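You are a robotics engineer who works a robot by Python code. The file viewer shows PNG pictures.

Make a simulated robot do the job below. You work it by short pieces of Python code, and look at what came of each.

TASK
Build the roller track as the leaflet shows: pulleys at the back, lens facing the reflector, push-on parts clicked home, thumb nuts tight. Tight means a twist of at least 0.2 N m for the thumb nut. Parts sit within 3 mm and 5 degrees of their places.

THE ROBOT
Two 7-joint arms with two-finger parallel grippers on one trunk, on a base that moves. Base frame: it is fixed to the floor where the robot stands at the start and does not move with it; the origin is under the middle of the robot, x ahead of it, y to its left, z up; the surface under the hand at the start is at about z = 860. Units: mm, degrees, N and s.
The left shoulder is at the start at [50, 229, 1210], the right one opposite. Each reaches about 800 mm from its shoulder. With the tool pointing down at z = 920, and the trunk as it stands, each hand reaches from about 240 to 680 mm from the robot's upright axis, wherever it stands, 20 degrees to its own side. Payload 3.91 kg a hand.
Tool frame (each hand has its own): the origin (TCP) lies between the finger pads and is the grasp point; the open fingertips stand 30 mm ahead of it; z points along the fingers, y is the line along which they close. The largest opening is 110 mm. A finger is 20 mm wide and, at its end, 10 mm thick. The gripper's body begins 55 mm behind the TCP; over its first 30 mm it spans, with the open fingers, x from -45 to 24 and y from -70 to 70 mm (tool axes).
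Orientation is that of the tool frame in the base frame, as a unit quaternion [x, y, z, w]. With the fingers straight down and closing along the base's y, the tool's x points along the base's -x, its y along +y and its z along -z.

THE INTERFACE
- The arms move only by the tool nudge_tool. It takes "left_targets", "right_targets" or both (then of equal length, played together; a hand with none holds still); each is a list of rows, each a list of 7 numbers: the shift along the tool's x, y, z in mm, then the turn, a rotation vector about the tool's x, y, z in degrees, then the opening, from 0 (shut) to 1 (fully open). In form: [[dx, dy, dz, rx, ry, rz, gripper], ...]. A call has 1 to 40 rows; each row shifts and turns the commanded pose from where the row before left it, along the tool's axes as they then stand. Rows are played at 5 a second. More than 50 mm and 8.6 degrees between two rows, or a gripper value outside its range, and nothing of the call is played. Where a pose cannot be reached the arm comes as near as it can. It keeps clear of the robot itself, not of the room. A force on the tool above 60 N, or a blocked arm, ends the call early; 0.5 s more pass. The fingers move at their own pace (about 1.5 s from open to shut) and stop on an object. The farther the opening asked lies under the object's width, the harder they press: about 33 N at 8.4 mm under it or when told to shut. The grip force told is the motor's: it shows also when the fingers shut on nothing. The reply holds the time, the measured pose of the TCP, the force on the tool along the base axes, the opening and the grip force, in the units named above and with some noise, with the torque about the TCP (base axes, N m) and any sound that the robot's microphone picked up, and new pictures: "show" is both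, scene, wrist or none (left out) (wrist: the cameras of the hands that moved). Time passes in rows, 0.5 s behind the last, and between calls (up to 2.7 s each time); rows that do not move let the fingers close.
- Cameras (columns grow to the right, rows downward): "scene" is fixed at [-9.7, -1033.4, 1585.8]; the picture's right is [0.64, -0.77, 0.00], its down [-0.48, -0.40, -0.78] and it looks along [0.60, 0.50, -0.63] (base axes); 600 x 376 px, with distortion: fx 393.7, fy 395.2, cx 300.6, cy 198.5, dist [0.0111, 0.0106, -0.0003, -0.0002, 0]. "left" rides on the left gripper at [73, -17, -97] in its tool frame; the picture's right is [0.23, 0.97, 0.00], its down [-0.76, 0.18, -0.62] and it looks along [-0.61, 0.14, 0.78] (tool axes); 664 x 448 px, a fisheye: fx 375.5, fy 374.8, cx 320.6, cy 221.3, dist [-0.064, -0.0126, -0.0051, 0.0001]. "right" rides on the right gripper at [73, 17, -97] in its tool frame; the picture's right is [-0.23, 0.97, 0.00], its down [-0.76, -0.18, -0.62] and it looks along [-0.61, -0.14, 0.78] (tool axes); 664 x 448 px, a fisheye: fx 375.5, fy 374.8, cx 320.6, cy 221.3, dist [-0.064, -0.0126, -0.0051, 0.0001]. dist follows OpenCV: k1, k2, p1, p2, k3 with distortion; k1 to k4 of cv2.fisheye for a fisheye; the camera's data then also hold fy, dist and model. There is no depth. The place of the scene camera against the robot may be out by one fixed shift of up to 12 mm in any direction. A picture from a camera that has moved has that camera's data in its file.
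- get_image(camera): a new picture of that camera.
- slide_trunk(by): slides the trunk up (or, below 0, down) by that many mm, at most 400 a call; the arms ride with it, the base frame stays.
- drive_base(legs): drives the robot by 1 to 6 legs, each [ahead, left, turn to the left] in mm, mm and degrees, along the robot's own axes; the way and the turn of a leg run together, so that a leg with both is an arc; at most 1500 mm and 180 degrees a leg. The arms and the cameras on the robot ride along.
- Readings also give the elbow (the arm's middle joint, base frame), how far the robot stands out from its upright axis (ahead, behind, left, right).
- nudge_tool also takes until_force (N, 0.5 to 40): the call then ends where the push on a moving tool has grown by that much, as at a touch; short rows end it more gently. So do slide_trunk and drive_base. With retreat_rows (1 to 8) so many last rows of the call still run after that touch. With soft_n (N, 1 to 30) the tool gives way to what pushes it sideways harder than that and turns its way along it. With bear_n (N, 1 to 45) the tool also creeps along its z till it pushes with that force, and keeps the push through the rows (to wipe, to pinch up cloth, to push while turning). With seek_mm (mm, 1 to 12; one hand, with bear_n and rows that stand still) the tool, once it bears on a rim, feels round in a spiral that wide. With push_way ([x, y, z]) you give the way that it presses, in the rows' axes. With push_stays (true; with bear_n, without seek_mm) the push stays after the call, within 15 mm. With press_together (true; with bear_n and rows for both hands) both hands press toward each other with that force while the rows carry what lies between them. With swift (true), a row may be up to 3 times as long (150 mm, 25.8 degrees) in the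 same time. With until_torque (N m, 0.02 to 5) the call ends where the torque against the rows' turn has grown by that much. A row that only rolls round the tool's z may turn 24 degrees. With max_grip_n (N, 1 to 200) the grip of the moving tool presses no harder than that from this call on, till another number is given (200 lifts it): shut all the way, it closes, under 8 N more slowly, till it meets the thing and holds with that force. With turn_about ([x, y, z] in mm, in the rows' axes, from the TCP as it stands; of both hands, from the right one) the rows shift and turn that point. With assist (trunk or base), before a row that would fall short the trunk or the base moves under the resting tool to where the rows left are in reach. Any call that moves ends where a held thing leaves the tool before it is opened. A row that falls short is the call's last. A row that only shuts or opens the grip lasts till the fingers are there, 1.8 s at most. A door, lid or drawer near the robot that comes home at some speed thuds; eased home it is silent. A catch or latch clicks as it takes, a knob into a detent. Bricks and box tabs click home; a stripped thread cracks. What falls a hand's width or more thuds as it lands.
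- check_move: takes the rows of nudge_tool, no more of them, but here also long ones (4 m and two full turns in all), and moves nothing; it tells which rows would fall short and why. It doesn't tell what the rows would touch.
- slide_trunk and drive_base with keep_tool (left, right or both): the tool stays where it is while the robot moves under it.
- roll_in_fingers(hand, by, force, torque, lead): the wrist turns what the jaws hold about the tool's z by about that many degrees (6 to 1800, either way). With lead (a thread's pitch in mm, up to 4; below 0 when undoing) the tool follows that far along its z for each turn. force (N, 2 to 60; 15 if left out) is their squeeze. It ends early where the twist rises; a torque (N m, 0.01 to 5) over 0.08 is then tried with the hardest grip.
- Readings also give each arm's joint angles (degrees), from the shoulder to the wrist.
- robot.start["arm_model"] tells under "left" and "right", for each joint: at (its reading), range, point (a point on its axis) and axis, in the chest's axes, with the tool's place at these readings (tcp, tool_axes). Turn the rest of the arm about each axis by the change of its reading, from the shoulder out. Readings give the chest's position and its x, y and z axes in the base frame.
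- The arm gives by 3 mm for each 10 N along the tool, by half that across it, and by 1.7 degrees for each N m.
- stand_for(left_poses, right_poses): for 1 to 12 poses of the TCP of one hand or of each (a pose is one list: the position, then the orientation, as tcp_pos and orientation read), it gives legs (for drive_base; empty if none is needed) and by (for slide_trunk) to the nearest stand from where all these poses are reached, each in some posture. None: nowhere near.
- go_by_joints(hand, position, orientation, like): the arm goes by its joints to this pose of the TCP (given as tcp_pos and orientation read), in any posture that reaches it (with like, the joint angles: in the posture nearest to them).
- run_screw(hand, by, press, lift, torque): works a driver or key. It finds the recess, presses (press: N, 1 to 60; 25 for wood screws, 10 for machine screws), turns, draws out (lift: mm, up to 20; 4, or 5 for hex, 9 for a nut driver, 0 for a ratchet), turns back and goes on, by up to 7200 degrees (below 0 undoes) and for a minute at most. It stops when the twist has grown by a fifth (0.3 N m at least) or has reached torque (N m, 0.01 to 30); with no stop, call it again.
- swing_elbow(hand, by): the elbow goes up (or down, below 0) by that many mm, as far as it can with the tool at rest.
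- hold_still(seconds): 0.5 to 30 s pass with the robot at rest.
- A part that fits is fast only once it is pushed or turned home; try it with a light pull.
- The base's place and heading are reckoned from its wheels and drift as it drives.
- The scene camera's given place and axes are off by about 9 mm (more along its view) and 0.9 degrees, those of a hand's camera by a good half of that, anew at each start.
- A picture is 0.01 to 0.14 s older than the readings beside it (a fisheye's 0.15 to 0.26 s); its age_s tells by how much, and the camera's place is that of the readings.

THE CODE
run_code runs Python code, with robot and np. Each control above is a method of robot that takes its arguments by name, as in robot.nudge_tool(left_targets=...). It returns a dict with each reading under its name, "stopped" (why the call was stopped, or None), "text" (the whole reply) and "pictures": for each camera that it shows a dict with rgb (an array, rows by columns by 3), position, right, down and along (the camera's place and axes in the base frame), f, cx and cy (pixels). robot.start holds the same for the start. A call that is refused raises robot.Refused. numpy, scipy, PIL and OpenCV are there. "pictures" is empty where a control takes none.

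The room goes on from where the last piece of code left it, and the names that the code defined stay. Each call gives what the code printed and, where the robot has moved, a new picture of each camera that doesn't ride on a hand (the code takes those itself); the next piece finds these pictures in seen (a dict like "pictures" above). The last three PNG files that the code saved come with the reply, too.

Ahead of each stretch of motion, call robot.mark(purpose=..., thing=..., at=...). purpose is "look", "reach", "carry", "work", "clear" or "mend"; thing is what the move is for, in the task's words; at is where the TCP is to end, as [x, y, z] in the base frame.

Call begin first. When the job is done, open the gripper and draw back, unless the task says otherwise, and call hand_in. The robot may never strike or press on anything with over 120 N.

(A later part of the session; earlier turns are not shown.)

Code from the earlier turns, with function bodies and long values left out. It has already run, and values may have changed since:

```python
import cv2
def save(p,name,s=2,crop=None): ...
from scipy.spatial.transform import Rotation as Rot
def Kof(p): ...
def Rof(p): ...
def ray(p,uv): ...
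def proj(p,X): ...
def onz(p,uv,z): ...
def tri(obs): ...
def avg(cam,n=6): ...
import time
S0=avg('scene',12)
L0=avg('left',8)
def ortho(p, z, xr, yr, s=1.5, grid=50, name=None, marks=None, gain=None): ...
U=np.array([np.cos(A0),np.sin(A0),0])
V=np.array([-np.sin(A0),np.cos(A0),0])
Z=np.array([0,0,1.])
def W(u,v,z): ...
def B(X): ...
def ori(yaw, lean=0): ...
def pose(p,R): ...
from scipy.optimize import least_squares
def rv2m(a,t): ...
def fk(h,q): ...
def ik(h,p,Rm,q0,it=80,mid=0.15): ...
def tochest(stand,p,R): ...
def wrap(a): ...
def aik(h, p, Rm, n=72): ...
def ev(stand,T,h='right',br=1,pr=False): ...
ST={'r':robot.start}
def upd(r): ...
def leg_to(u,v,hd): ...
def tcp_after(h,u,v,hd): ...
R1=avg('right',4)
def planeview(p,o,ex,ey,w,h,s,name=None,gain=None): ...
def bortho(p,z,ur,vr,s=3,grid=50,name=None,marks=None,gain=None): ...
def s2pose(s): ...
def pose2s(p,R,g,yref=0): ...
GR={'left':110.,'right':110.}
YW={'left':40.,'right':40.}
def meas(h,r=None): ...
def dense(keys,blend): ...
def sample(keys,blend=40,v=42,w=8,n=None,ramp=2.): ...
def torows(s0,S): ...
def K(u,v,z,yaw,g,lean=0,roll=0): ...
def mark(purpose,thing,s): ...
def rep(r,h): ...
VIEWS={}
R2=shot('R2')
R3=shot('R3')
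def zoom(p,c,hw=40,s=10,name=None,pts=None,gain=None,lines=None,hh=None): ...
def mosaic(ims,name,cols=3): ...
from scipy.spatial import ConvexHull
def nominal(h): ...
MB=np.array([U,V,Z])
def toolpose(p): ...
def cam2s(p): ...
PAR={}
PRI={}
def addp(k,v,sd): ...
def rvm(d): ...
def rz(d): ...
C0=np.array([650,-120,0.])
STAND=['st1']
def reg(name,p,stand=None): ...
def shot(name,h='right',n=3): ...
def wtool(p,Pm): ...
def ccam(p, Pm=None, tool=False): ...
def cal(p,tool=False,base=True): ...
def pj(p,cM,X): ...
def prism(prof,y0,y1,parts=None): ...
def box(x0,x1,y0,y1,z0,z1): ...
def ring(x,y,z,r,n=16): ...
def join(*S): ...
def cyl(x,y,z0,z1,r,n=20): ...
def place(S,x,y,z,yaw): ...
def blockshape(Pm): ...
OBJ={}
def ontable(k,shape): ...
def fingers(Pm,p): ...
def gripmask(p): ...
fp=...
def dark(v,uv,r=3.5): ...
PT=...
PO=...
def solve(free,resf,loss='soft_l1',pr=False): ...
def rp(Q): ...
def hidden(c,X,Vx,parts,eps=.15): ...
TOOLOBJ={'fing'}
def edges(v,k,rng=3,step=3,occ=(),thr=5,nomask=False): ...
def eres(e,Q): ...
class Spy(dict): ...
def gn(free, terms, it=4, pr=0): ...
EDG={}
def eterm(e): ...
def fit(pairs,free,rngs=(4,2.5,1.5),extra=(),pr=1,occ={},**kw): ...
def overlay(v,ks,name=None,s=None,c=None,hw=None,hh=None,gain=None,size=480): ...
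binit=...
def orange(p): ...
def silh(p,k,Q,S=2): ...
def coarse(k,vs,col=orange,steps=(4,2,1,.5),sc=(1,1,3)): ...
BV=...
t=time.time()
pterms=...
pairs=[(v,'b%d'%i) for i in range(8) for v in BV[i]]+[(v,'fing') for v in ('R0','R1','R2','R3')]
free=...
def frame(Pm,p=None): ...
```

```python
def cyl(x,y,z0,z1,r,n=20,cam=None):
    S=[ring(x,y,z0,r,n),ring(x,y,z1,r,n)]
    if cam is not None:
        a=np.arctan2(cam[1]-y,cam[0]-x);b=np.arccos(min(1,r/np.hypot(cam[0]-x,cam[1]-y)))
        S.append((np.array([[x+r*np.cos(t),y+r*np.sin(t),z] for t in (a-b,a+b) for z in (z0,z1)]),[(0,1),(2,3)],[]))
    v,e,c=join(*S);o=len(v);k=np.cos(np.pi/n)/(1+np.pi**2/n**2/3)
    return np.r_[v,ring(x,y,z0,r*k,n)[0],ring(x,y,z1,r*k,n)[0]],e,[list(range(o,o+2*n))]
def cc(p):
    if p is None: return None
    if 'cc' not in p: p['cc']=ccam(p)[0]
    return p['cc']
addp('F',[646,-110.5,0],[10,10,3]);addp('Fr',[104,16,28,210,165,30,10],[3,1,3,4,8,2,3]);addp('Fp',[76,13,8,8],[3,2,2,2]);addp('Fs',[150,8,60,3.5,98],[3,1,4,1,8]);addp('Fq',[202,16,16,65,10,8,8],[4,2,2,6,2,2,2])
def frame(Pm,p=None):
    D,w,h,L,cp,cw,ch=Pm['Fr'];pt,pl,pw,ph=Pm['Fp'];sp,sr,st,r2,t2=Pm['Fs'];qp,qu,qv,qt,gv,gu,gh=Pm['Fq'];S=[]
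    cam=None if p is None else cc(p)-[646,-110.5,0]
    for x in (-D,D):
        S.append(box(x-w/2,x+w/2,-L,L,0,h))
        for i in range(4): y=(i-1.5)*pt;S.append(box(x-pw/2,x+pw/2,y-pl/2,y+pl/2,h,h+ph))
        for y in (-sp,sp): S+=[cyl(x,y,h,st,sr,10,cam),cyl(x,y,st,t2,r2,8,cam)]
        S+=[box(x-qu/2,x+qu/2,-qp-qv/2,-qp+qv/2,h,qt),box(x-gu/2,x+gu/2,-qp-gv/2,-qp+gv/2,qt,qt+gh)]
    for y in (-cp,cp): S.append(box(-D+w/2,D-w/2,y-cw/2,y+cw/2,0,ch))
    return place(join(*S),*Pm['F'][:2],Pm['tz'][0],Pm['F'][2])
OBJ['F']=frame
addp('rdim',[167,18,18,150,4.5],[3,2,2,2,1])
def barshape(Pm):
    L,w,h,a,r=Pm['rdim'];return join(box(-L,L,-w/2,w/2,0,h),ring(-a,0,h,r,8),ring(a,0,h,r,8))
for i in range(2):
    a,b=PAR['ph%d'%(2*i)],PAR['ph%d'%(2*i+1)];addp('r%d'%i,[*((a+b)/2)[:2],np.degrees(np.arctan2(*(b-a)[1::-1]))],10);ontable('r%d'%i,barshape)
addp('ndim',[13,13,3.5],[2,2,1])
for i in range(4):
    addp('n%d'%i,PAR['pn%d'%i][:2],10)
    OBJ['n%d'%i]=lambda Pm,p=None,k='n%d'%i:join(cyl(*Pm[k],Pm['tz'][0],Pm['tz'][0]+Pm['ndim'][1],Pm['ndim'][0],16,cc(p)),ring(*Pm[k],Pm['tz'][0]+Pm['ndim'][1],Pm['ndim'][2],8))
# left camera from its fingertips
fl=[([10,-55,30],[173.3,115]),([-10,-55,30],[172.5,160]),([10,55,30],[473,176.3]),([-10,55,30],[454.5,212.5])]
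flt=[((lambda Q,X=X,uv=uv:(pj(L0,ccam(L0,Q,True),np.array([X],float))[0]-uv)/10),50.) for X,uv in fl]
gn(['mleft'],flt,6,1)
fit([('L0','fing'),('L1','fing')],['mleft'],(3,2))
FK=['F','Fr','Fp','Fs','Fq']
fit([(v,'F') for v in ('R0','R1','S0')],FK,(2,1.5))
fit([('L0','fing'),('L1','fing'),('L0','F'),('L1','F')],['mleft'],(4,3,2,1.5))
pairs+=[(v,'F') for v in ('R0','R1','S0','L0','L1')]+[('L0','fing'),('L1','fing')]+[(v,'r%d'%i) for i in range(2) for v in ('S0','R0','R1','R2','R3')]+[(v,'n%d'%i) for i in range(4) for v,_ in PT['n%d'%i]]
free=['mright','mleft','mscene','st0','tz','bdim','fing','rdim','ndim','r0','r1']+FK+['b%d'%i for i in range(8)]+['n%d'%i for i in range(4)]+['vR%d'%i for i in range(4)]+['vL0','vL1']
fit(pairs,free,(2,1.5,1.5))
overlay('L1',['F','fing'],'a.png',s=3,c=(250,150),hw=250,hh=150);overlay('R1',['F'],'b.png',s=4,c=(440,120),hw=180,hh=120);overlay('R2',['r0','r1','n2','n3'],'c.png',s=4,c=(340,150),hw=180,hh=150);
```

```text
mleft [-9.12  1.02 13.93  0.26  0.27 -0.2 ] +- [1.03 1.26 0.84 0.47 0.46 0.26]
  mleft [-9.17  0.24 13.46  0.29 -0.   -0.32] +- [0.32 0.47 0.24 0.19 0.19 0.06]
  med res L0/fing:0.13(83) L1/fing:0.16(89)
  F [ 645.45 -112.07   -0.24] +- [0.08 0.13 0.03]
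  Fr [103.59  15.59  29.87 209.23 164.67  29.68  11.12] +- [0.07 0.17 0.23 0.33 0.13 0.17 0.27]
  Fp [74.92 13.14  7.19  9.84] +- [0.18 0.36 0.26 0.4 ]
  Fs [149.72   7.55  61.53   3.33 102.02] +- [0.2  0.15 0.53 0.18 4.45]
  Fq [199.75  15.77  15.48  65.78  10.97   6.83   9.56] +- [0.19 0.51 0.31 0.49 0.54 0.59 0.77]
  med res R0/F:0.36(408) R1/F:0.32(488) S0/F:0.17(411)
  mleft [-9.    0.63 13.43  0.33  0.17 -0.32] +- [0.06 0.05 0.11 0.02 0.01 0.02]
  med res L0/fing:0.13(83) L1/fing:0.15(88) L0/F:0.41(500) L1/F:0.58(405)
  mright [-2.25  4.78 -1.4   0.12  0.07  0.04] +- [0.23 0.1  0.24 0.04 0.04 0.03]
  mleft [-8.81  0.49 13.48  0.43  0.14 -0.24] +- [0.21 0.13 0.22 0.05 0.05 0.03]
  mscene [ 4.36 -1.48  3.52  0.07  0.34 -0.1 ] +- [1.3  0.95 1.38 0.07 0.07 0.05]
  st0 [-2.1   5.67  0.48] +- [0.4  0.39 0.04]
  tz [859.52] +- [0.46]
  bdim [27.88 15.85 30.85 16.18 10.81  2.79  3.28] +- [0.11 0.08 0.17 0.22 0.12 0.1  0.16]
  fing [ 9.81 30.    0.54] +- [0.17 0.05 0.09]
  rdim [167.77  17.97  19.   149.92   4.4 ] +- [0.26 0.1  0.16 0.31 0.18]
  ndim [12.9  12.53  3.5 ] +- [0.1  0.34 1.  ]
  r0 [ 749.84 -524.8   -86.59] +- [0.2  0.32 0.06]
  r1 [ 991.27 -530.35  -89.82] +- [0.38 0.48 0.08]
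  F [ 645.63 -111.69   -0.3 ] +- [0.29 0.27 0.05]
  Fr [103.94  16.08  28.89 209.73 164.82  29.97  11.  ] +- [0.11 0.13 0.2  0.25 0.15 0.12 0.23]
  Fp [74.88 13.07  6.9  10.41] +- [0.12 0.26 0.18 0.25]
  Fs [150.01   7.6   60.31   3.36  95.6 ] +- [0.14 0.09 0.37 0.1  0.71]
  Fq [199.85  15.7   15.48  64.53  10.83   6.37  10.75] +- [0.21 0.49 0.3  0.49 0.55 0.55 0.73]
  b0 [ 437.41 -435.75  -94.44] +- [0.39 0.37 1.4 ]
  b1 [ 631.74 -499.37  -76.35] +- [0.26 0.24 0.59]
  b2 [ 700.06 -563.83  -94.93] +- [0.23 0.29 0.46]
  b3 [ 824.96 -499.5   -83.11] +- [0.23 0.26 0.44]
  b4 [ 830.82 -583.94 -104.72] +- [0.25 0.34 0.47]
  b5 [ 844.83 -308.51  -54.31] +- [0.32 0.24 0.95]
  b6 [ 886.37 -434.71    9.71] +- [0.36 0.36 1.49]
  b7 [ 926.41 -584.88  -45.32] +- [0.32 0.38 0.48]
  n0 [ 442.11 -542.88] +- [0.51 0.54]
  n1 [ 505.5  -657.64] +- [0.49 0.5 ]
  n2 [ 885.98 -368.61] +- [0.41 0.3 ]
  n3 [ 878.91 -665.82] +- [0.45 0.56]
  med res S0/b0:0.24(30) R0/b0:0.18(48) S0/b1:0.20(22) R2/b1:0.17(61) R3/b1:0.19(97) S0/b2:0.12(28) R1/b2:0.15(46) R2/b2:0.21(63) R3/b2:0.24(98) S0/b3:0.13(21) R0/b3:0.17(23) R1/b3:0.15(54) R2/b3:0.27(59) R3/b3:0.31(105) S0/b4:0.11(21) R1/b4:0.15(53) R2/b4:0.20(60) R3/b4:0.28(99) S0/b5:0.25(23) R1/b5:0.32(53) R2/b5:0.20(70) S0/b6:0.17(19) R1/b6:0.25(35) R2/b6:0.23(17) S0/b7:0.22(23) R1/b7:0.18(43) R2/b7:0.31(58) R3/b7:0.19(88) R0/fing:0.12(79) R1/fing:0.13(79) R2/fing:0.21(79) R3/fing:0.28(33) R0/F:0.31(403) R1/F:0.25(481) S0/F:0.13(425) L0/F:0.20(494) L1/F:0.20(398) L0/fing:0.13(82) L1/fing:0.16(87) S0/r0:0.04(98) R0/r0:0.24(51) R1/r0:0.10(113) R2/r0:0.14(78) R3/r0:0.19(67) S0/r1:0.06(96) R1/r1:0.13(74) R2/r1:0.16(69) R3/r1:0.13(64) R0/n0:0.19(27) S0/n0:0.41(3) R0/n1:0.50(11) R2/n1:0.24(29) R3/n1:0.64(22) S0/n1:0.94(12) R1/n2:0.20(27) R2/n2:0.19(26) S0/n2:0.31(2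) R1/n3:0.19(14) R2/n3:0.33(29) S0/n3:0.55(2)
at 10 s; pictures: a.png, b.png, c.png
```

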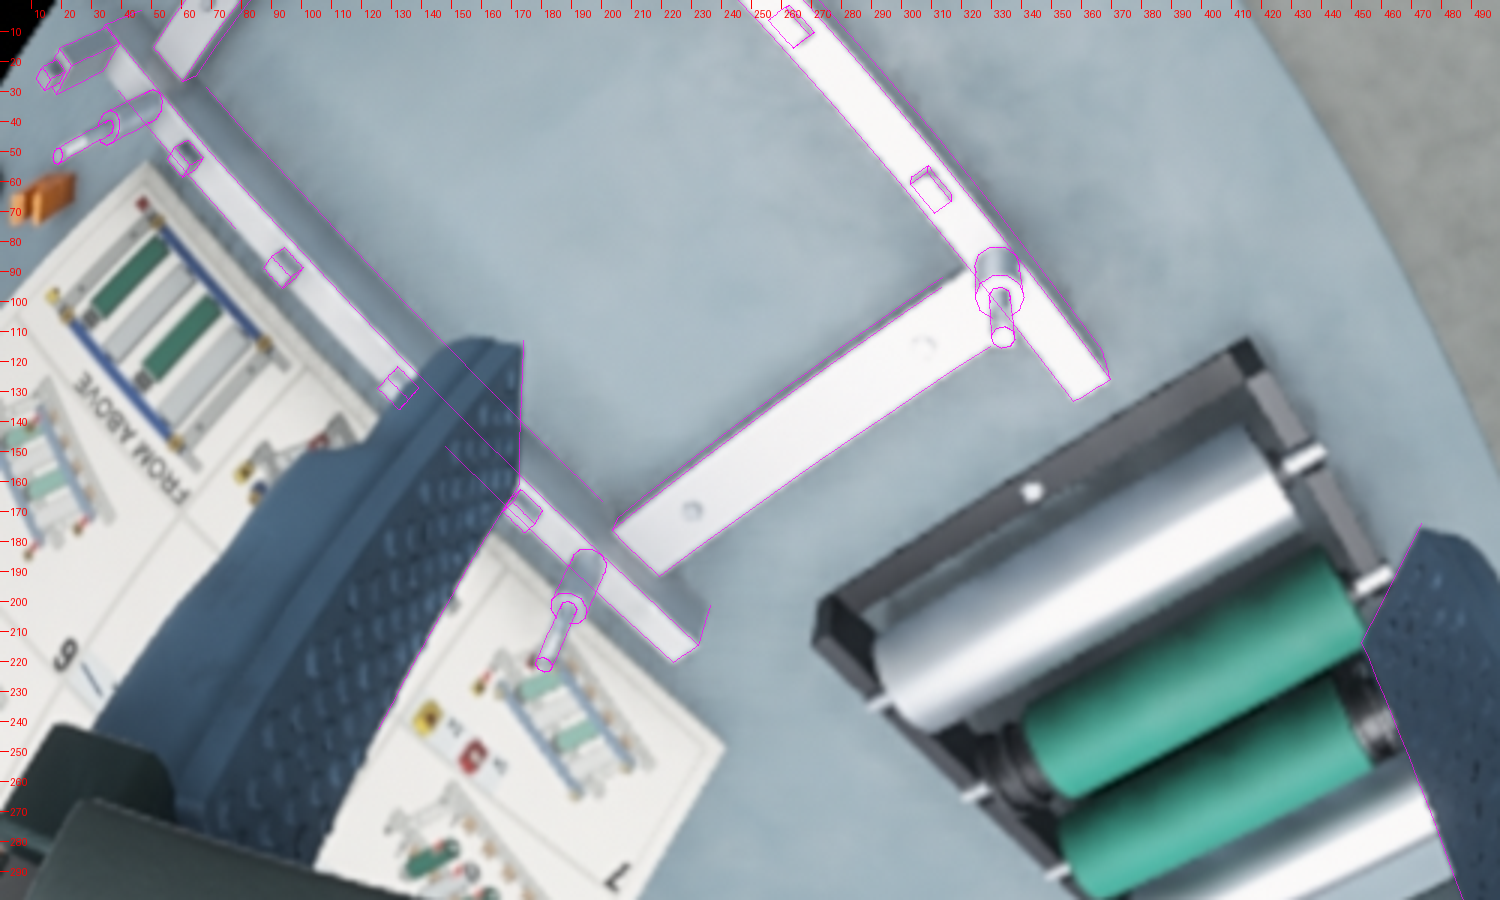

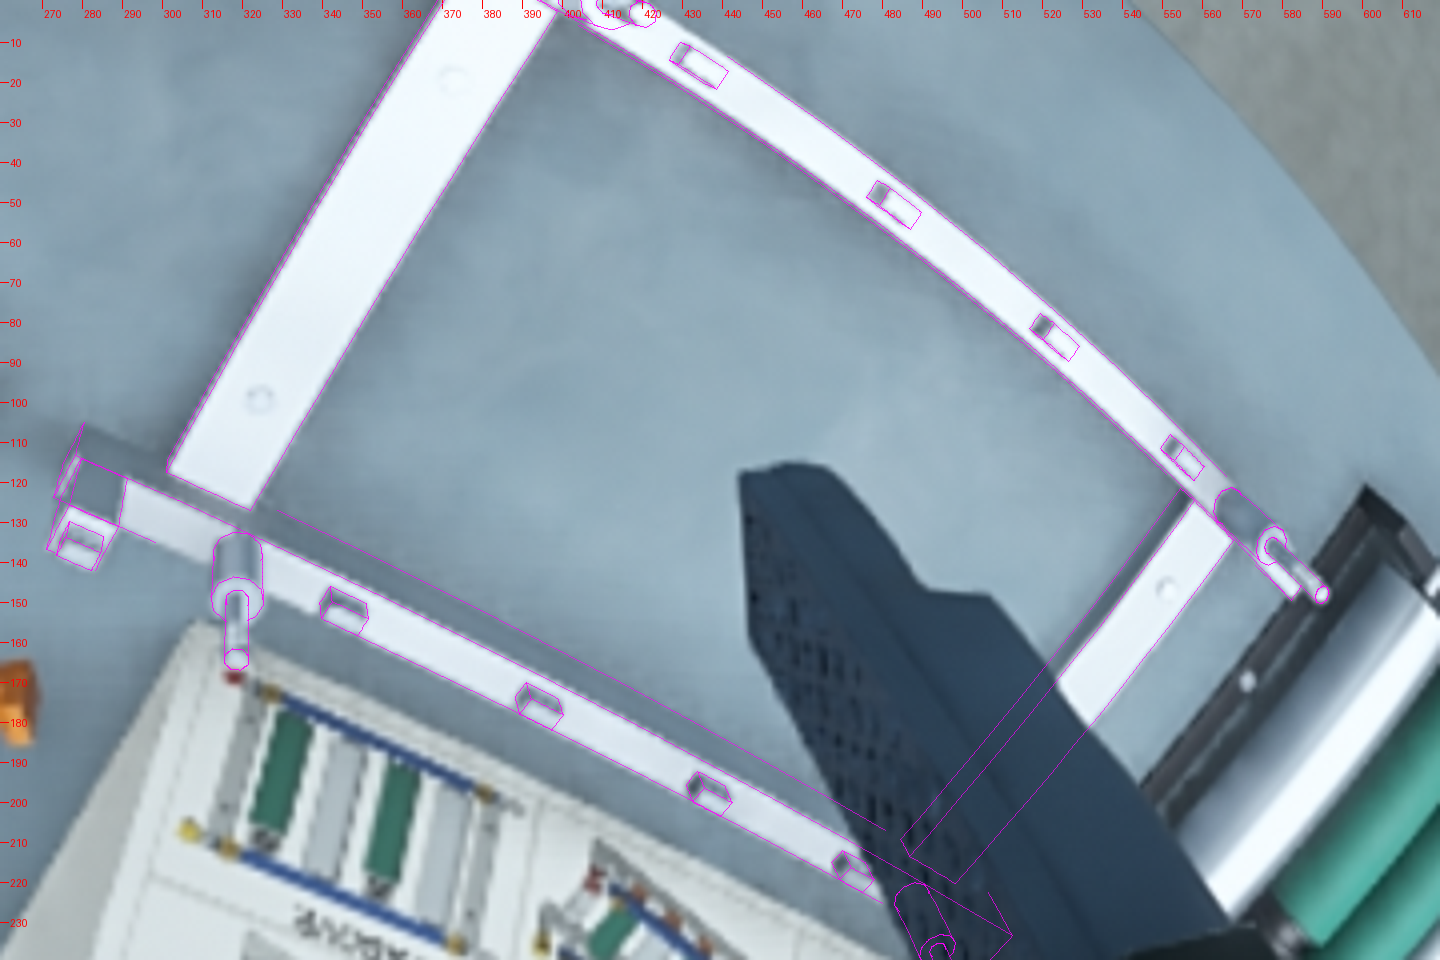

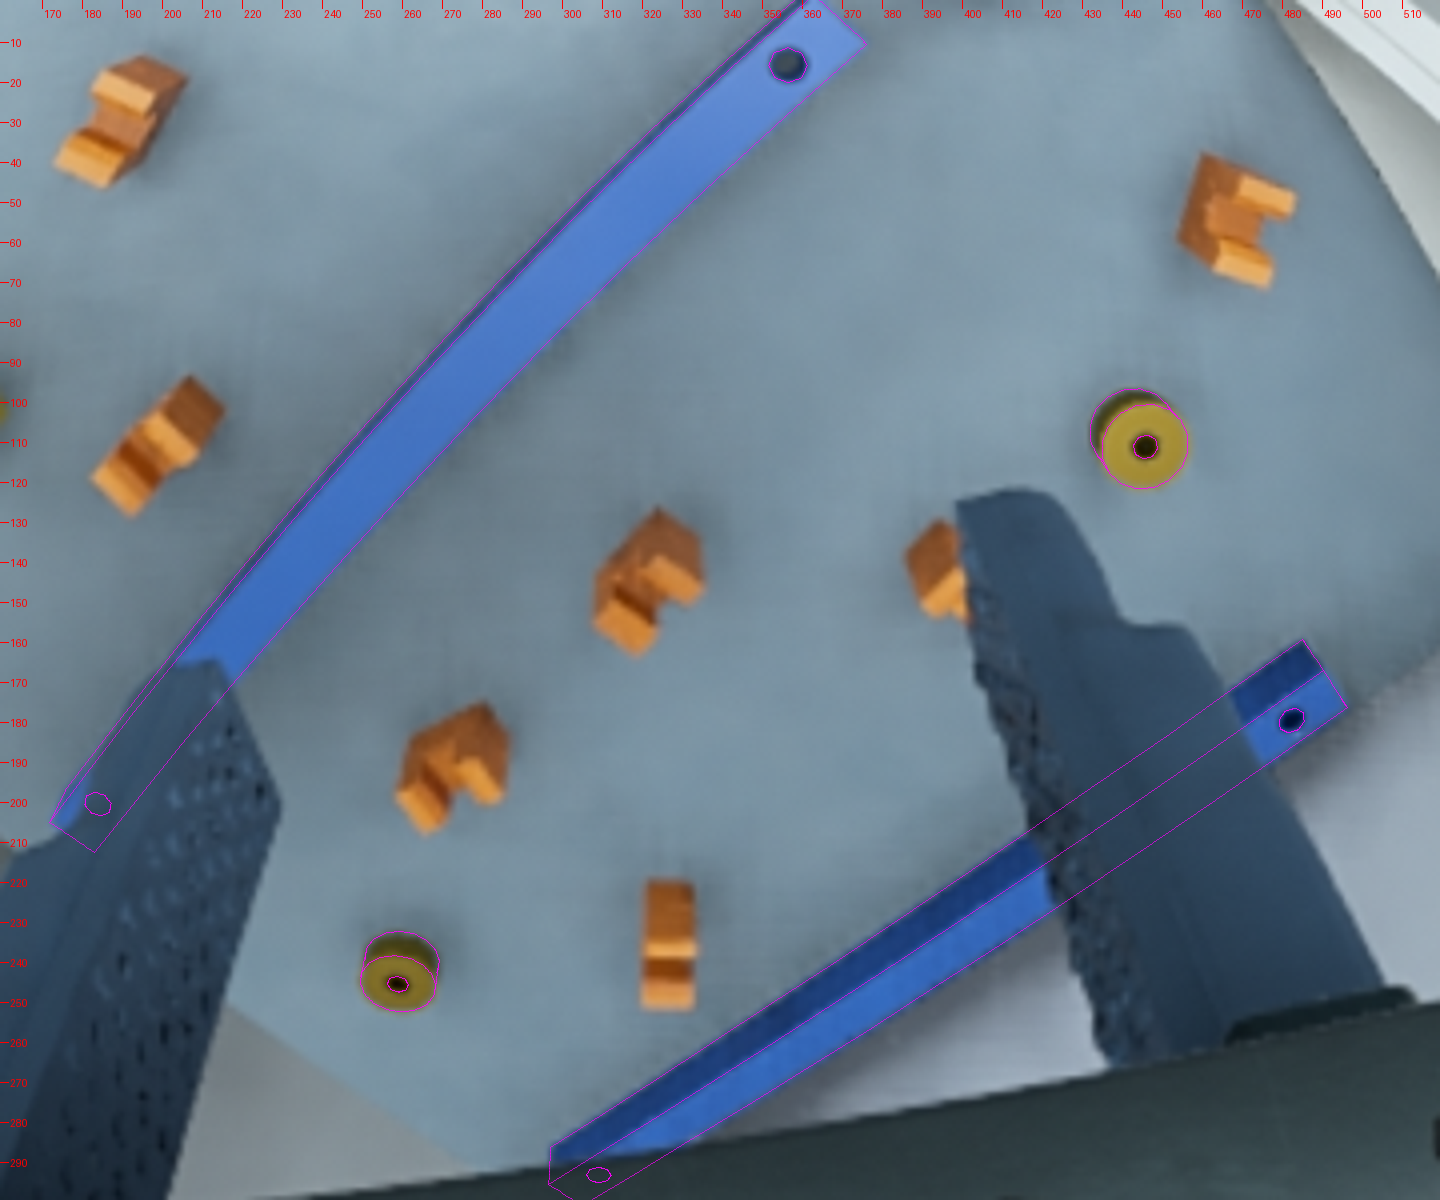

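```python
print(R2['_sd'],R3['_sd'],cam2s(R1),cam2s(R3))
def now(h='right'):
    p=robot.get_image(camera=h)['pictures'][h];p['h']=h;return cam2s(p)
def w2o(s): # world (bench) pose -> odometry pose of the present stand
    st=PAR[STAND[0]];s=np.array(s,float);s[:3]=rz(-st[2])@(s[:3]-C0-[st[0],st[1],0])+C0;s[3]-=st[2];return s
def o2w(s):
    st=PAR[STAND[0]];s=np.array(s,float);s[:3]=rz(st[2])@(s[:3]-C0)+C0+[st[0],st[1],0];s[3]+=st[2];return s
def here(h='right'): return o2w(now(h))
SKIP=set(robot.start)|{"left joints allow a turn about the tool's z of","right joints allow a turn about the tool's z of"}
def rep(r,h):
    print('t%.1f'%r['time'],h,here(h)[:6],'F',np.round(B(r[h+'_wrist_force']),1),'T',B(r[h+'_torque']),'grip',r[h+'_grip_width'],r[h+'_grip_force'],'q',np.round(r[h+'_joint angles']).astype(int),'ez %d'%r[h+'_elbow'][2],'stop:',r['stopped'])
    ex={k:v for k,v in r.items() if k not in SKIP}
    if ex: print('   ',ex)
    for l in r['text'].split('\n'):
        if l.split(':')[0] not in r: print('   >',l)
def plan(keys,h='right',tail=(),**kw):
    s0=now(h);ks=[s0]+[w2o(k) for k in keys];S=list(sample(ks,**kw)) if keys else []
    last=ks[-1]
    for g in tail: last=np.r_[last[:6],g];S.append(last)
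    return torows(s0,S),last
def go(keys,h='right',tail=(),opts={},check=True,**kw):
    rows,last=plan(keys,h,tail,**kw)
    if check:
        t=robot.check_move(**{h+'_targets':rows})['text']
        if t!='every row is in reach': raise RuntimeError(t)
    r=upd(robot.nudge_tool(**{h+'_targets':rows},**opts));GR[h]=last[6];YW[h]=last[3];rep(r,h)
    if r['stopped'] and not opts: raise RuntimeError(r['stopped'])
    return r
def raw(rows,h='right',**opts):
    r=upd(robot.nudge_tool(**{h+'_targets':[[float(a) for a in x] for x in rows]},**opts));GR[h]=rows[-1][6]*110;rep(r,h);return r
TZ=859.5
b=PAR['b3'];g=K(b[0],b[1],TZ+35,b[2],32)
mark('reach','first push-on bearing block',g)
go([g+[0,0,55,0,0,0,2],g],v=30)
p=shot('R4');fit([('R4','b3'),('R4','fing')],['vR4'],(3,2),pr=2)
overlay('R4',['b3','fing'],'a.png',s=4,c=(310,190),hw=150,hh=120);
```

```text
[0. 0. 0.] [0. 0. 0.] [ 632.61 -324.62 1213.86   40.45    0.05    0.01   50.  ] [ 822.14 -498.25 1010.13  -82.88    0.05   -0.2    50.  ]
t11.5 right [ 826.06 -499.69  895.9   -83.15   -0.01    0.3 ] F [ 0.5 -0.2  0.6] T [ 0.03 -0.01 -0.02] grip 33.6 0.1 q [ 14  91 -39  86 -87  65 -62] ez 1209 stop: None
  vR4 [0. 0. 0. 0. 0. 0.] +- [0.25 0.25 0.25 0.03 0.03 0.03]
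  med res R4/fing:0.24(40)
at 12 s; pictures: scene, a.png
```

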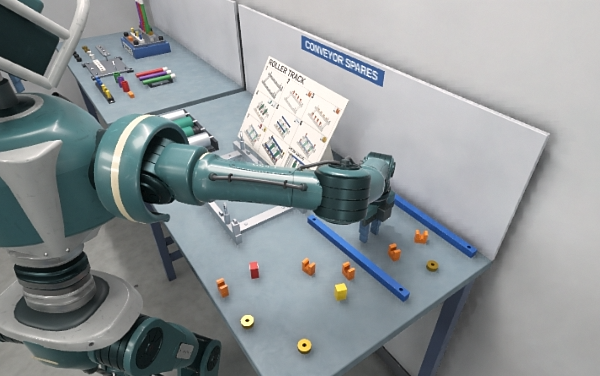

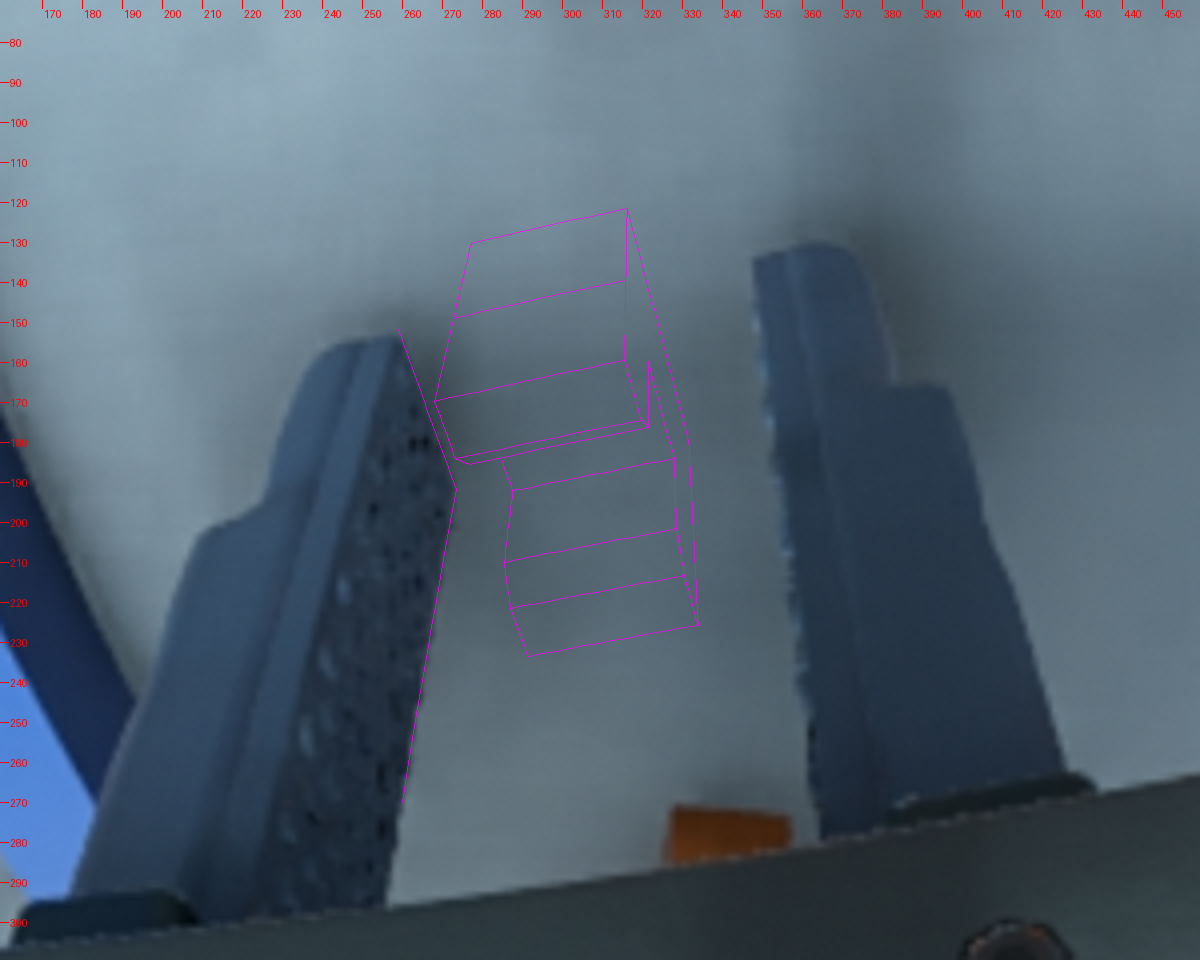

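```python
p=shot('R5');save(p,'a.png');S2=avg('scene',4);save(S2,'b.png',5,(200,170,500,370));save(S2,'c.png',14,(335,200,415,265))
```

```text
at 12 s; pictures: a.png, b.png, c.png
```

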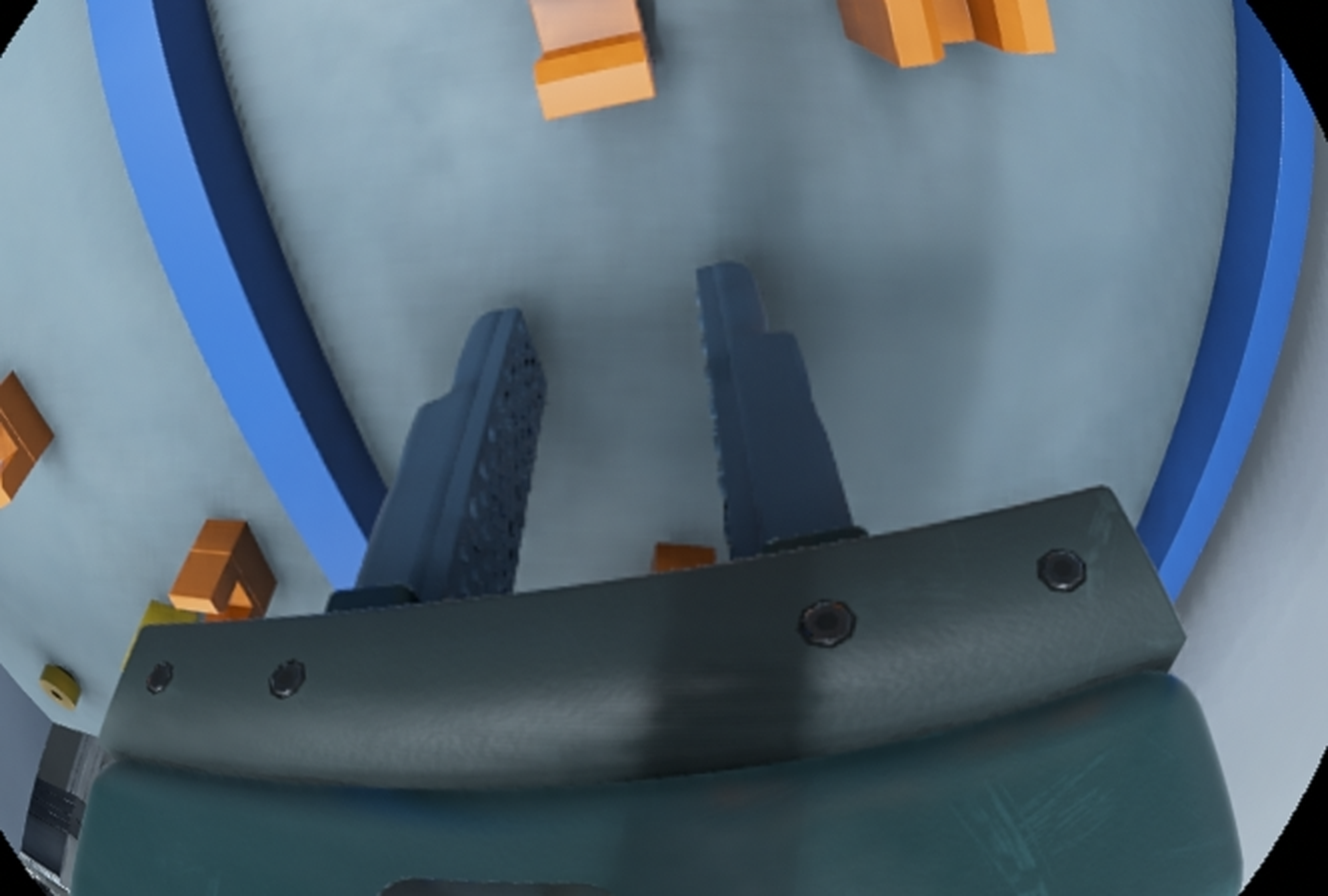

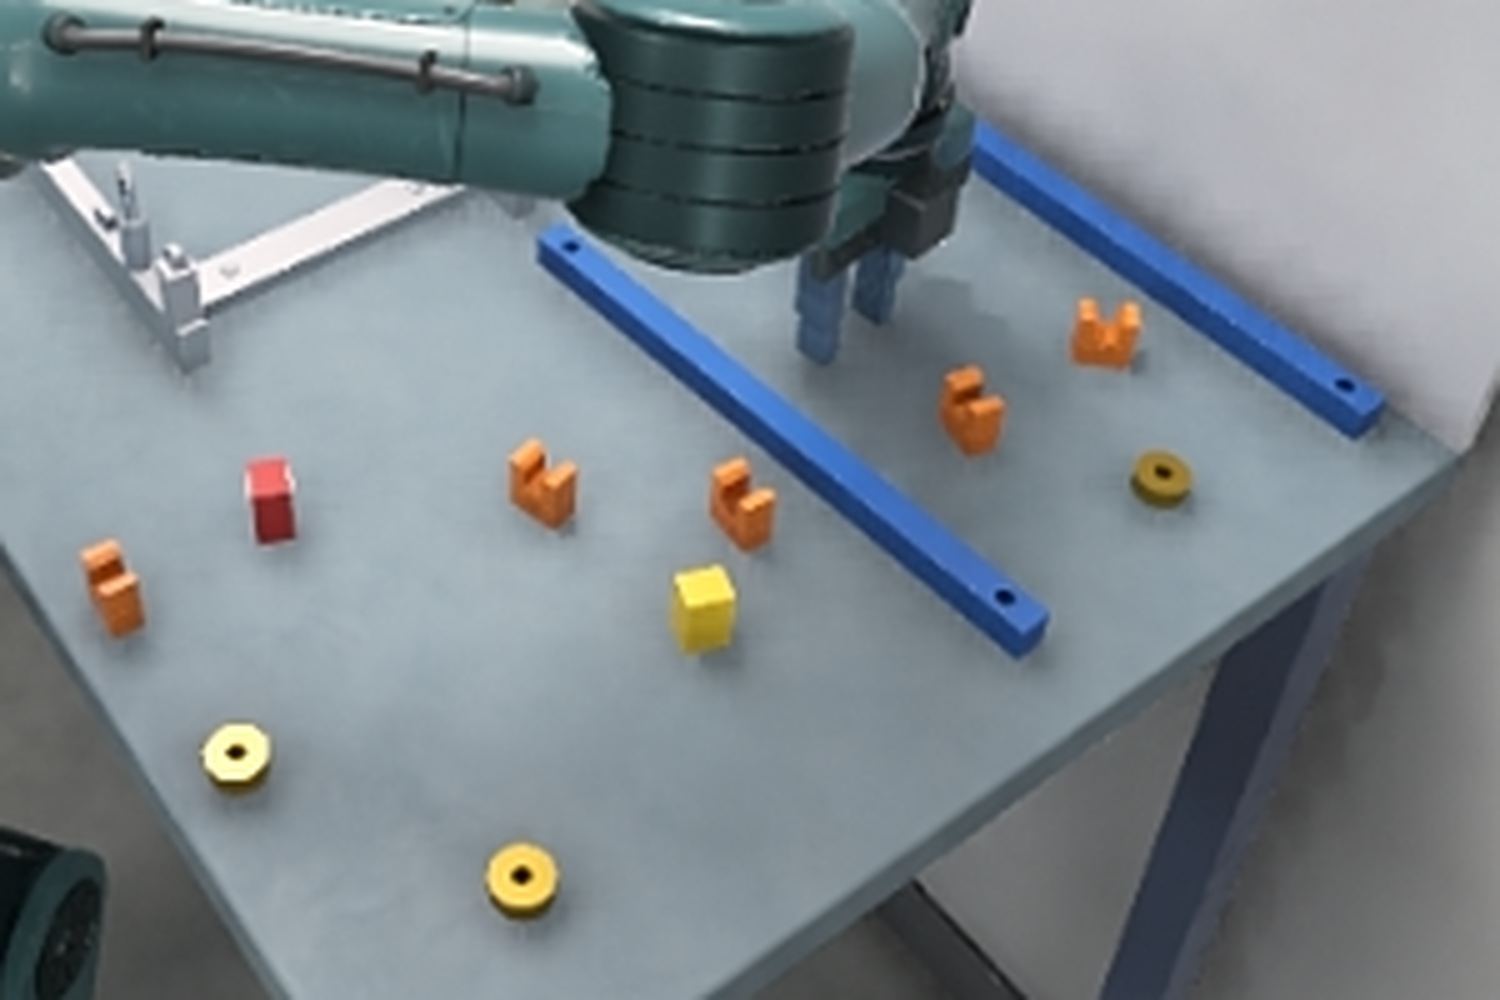

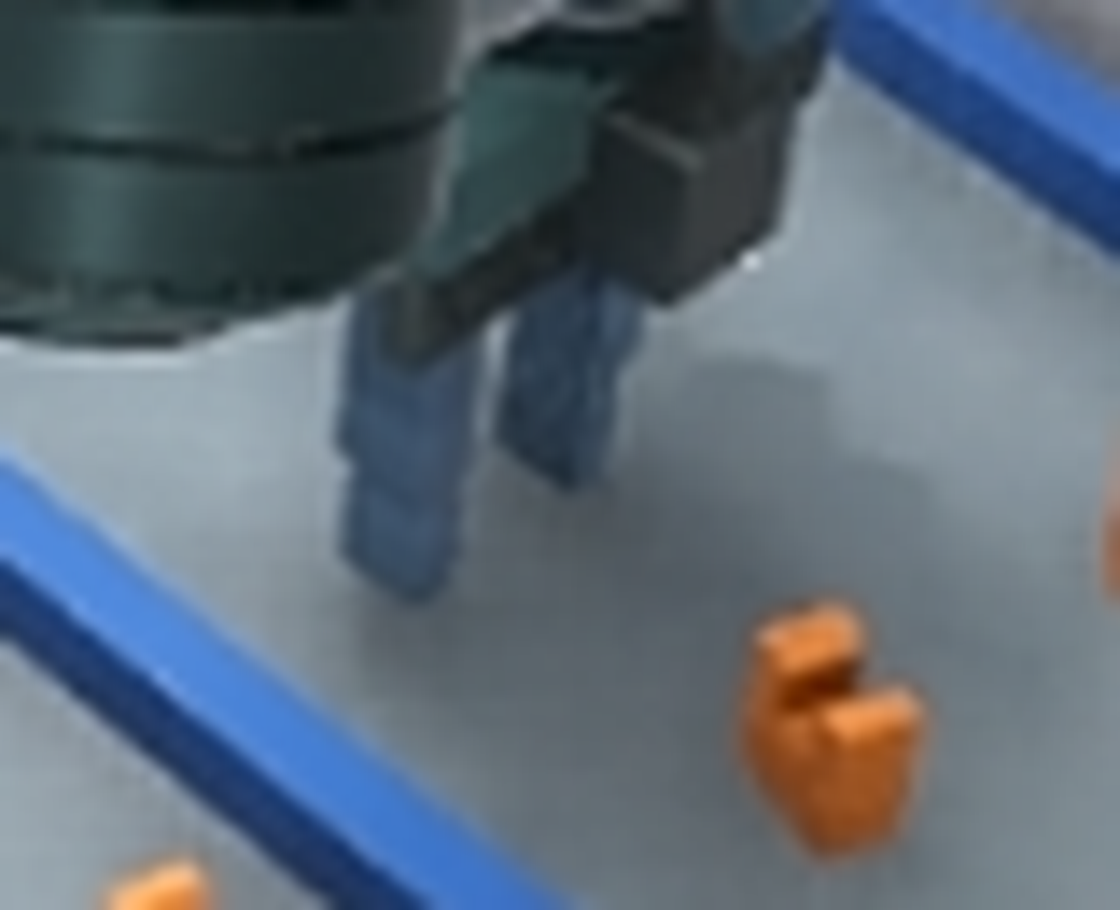

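```python
X=onz(cal('R5',base=False),[[272.5,59],[327,48]],TZ+31);print(X)
m=X.mean(0);d=X[1]-X[0];yaw=np.degrees(np.arctan2(d[1],d[0]))-90
c=m[:2]-14*np.array([np.cos(np.radians(yaw)),np.sin(np.radians(yaw))])
addp('b3b',[*c,yaw],[20,20,30]);ontable('b3b',blockshape)
fit([('R5','b3b')],['b3b'],(4,2,1.5))
for k in ('b6','b2','b1','r0','r1'):
    e=edges('R5',k,4);print(k,np.median(np.abs(eres(e,PAR))))
overlay('R5',['b3b','b6','b2','b1','b4','r0','r1'],'a.png',s=2,c=(332,170),hw=332,hh=170);
```

```text
[[ 822.99 -450.06  890.5 ]
 [ 838.52 -448.75  890.5 ]]
  b3b [ 829.36 -435.75  -84.58] +- [0.06 0.03 0.31]
  med res R5/b3b:0.29(118)
b6 0.5771636255085467
b2 1.1426064223050918
b1 1.4295663880184302
r0 2.5208640689961612
r1 0.6045946478843793
at 12 s; pictures: a.png
```

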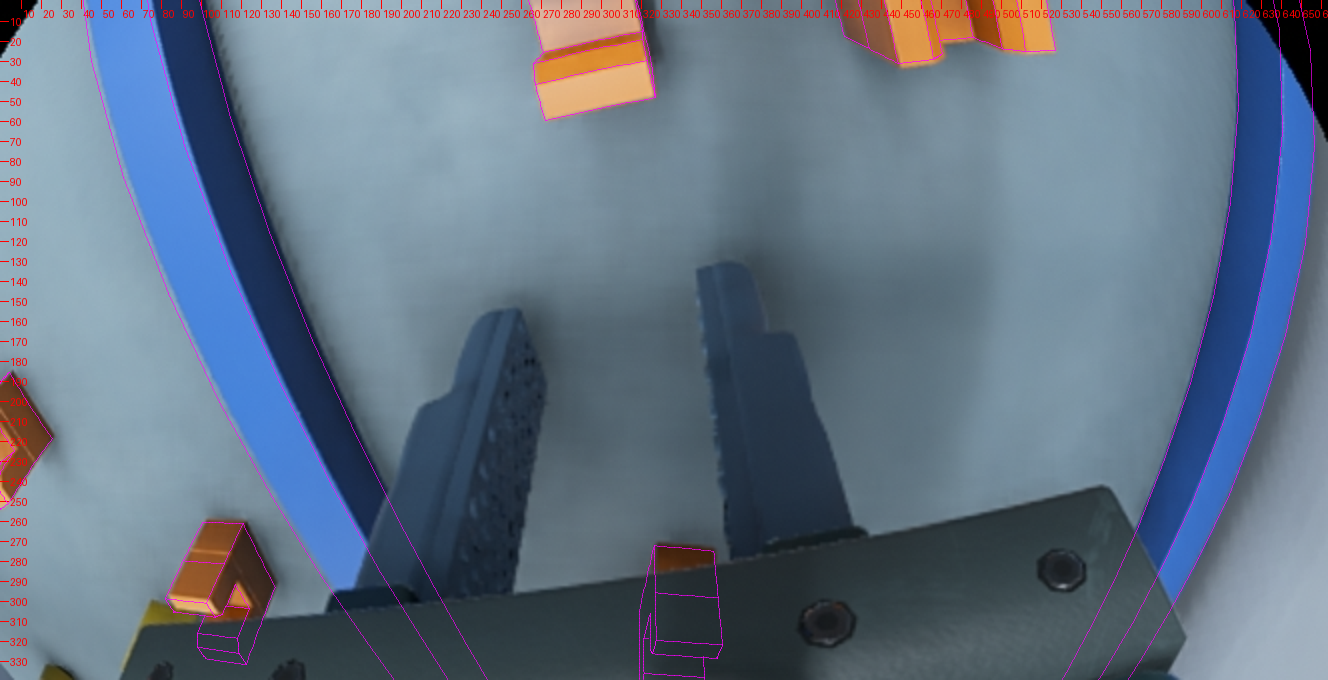

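```python
addp('vR5',[0]*6,[1,1,1,.2,.2,.2]);addp('vR4',[0]*6,[1,1,1,.2,.2,.2])
fit([(v,k) for v in ('R4','R5') for k in ('b6','b2','b1','b4','r0','r1','b3b','n1')],['vR4','vR5','b3b'],(4,2,1.5),pr=2)
print(cam2s(VIEWS['R4']),cam2s(VIEWS['R5']))
b=PAR['b3b'];g=K(b[0],b[1],TZ+35,b[2],33);hd=np.array([np.cos(np.radians(b[2])),np.sin(np.radians(b[2])),0,0,0,0,0])
mark('reach','first push-on bearing block, at its new place',g)
go([g+hd*42,g],v=18,blend=12)
p=shot('R6')
overlay('R6',['b3b','fing'],'a.png',s=4,c=(310,190),hw=150,hh=120);
```

```text
vR4 [-0.45  0.56  1.13  0.12 -0.17 -0.08] +- [0.04 0.04 0.06 0.03 0.05 0.02]
  vR5 [-0.46  0.56  1.13  0.12 -0.17 -0.08] +- [0.04 0.04 0.06 0.03 0.05 0.02]
  b3b [ 828.7  -435.37  -84.42] +- [0.05 0.04 0.22]
  med res R4/b6:0.37(93) R4/b2:0.15(75) R4/b1:0.10(37) R4/b4:0.48(15) R4/r0:0.24(36) R4/r1:0.29(27) R4/b3b:0.23(117) R5/b6:0.37(93) R5/b2:0.15(75) R5/b1:0.11(37) R5/b4:0.48(15) R5/r0:0.23(36) R5/r1:0.30(27) R5/b3b:0.22(116)
[ 826.06 -499.69  895.9   -83.15   -0.01    0.3    32.  ] [ 826.06 -499.69  895.9   -83.15   -0.01    0.3    32.  ]
t13.0 right [ 829.43 -434.1   893.39  -84.38    0.28   -0.07] F [-0.8 -0.9  0. ] T [-0.01 -0.01 -0.01] grip 33.6 0.2 q [ 22  80 -35  87 -99  77 -52] ez 1153 stop: None
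at 13 s; pictures: scene, a.png
```

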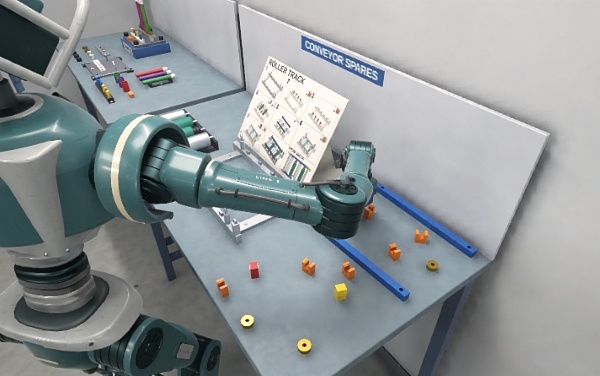

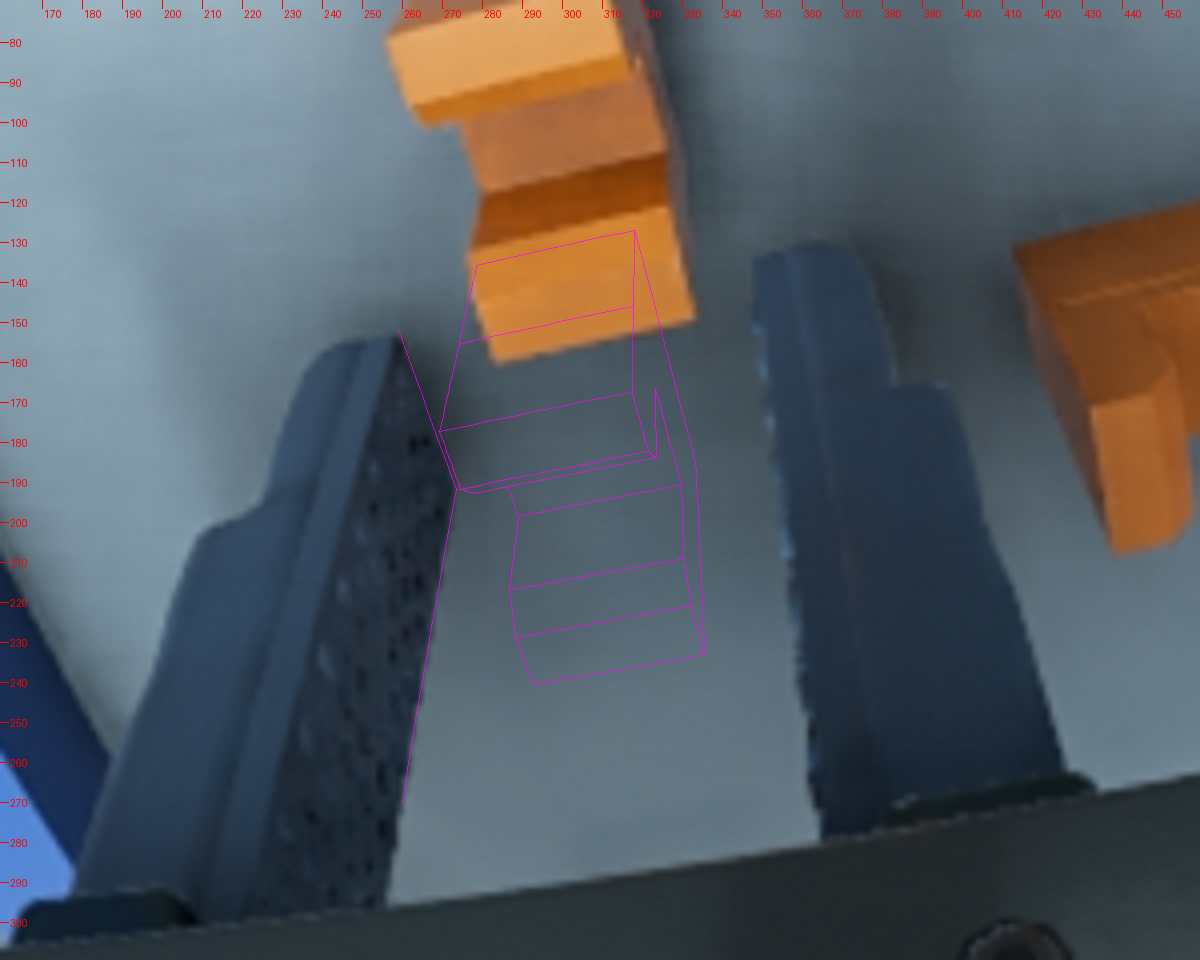

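```python
addp('b3c',PAR['b3b']+[0,28,0],[20,20,30]);ontable('b3c',blockshape)
coarse('b3c',['R6']);fit([('R6','b3c')],['b3c'],(3,2,1.5))
r=upd(robot.hold_still(seconds=0.8));rep(r,'right')
p=shot('R7');coarse('b3c',['R7']);fit([('R7','b3c')],['b3c'],(3,2,1.5))
for v in ('R6','R7'):
    addp('v'+v,[0]*6,[1,1,1,.2,.2,.2]);fit([(v,k) for k in ('b6','b1','r0','r1')],['v'+v],(4,2,1.5),pr=2);print(VIEWS[v]['age_s'])
overlay('R7',['b3c','b6','b2','b1','b4','r0','r1'],'a.png',s=2,c=(332,170),hw=332,hh=170);
```

```text
b3c [ 831.48 -401.97  -83.7 ] +- [0.03 0.03 0.15]
  med res R6/b3c:0.26(224)
t13.8 right [ 829.33 -434.38  893.24  -84.34    0.25   -0.09] F [-0.   0.4  0.2] T [0.02 0.01 0.02] grip 33.6 0.0 q [ 22  80 -35  87 -99  77 -52] ez 1153 stop: None
    {'left_mean force': [-0.03, -0.22, -0.22], 'right_mean force': [-0.2, -0.02, 0.26]}
  b3c [ 831.67 -404.85  -83.68] +- [0.03 0.03 0.15]
  med res R7/b3c:0.24(226)
  vR6 [-0.73 -2.58 -0.12 -0.04 -0.17 -0.08] +- [0.06 0.11 0.06 0.03 0.09 0.04]
  med res R6/b6:0.45(100) R6/b1:0.18(71) R6/r0:0.34(69) R6/r1:0.40(27)
0.229
  vR7 [-0.9   0.04  0.48 -0.06 -0.1   0.06] +- [0.05 0.06 0.06 0.03 0.08 0.03]
  med res R7/b6:0.38(209) R7/b1:0.16(67) R7/r0:0.27(72) R7/r1:0.28(27)
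0.231
at 14 s; pictures: scene, a.png
```

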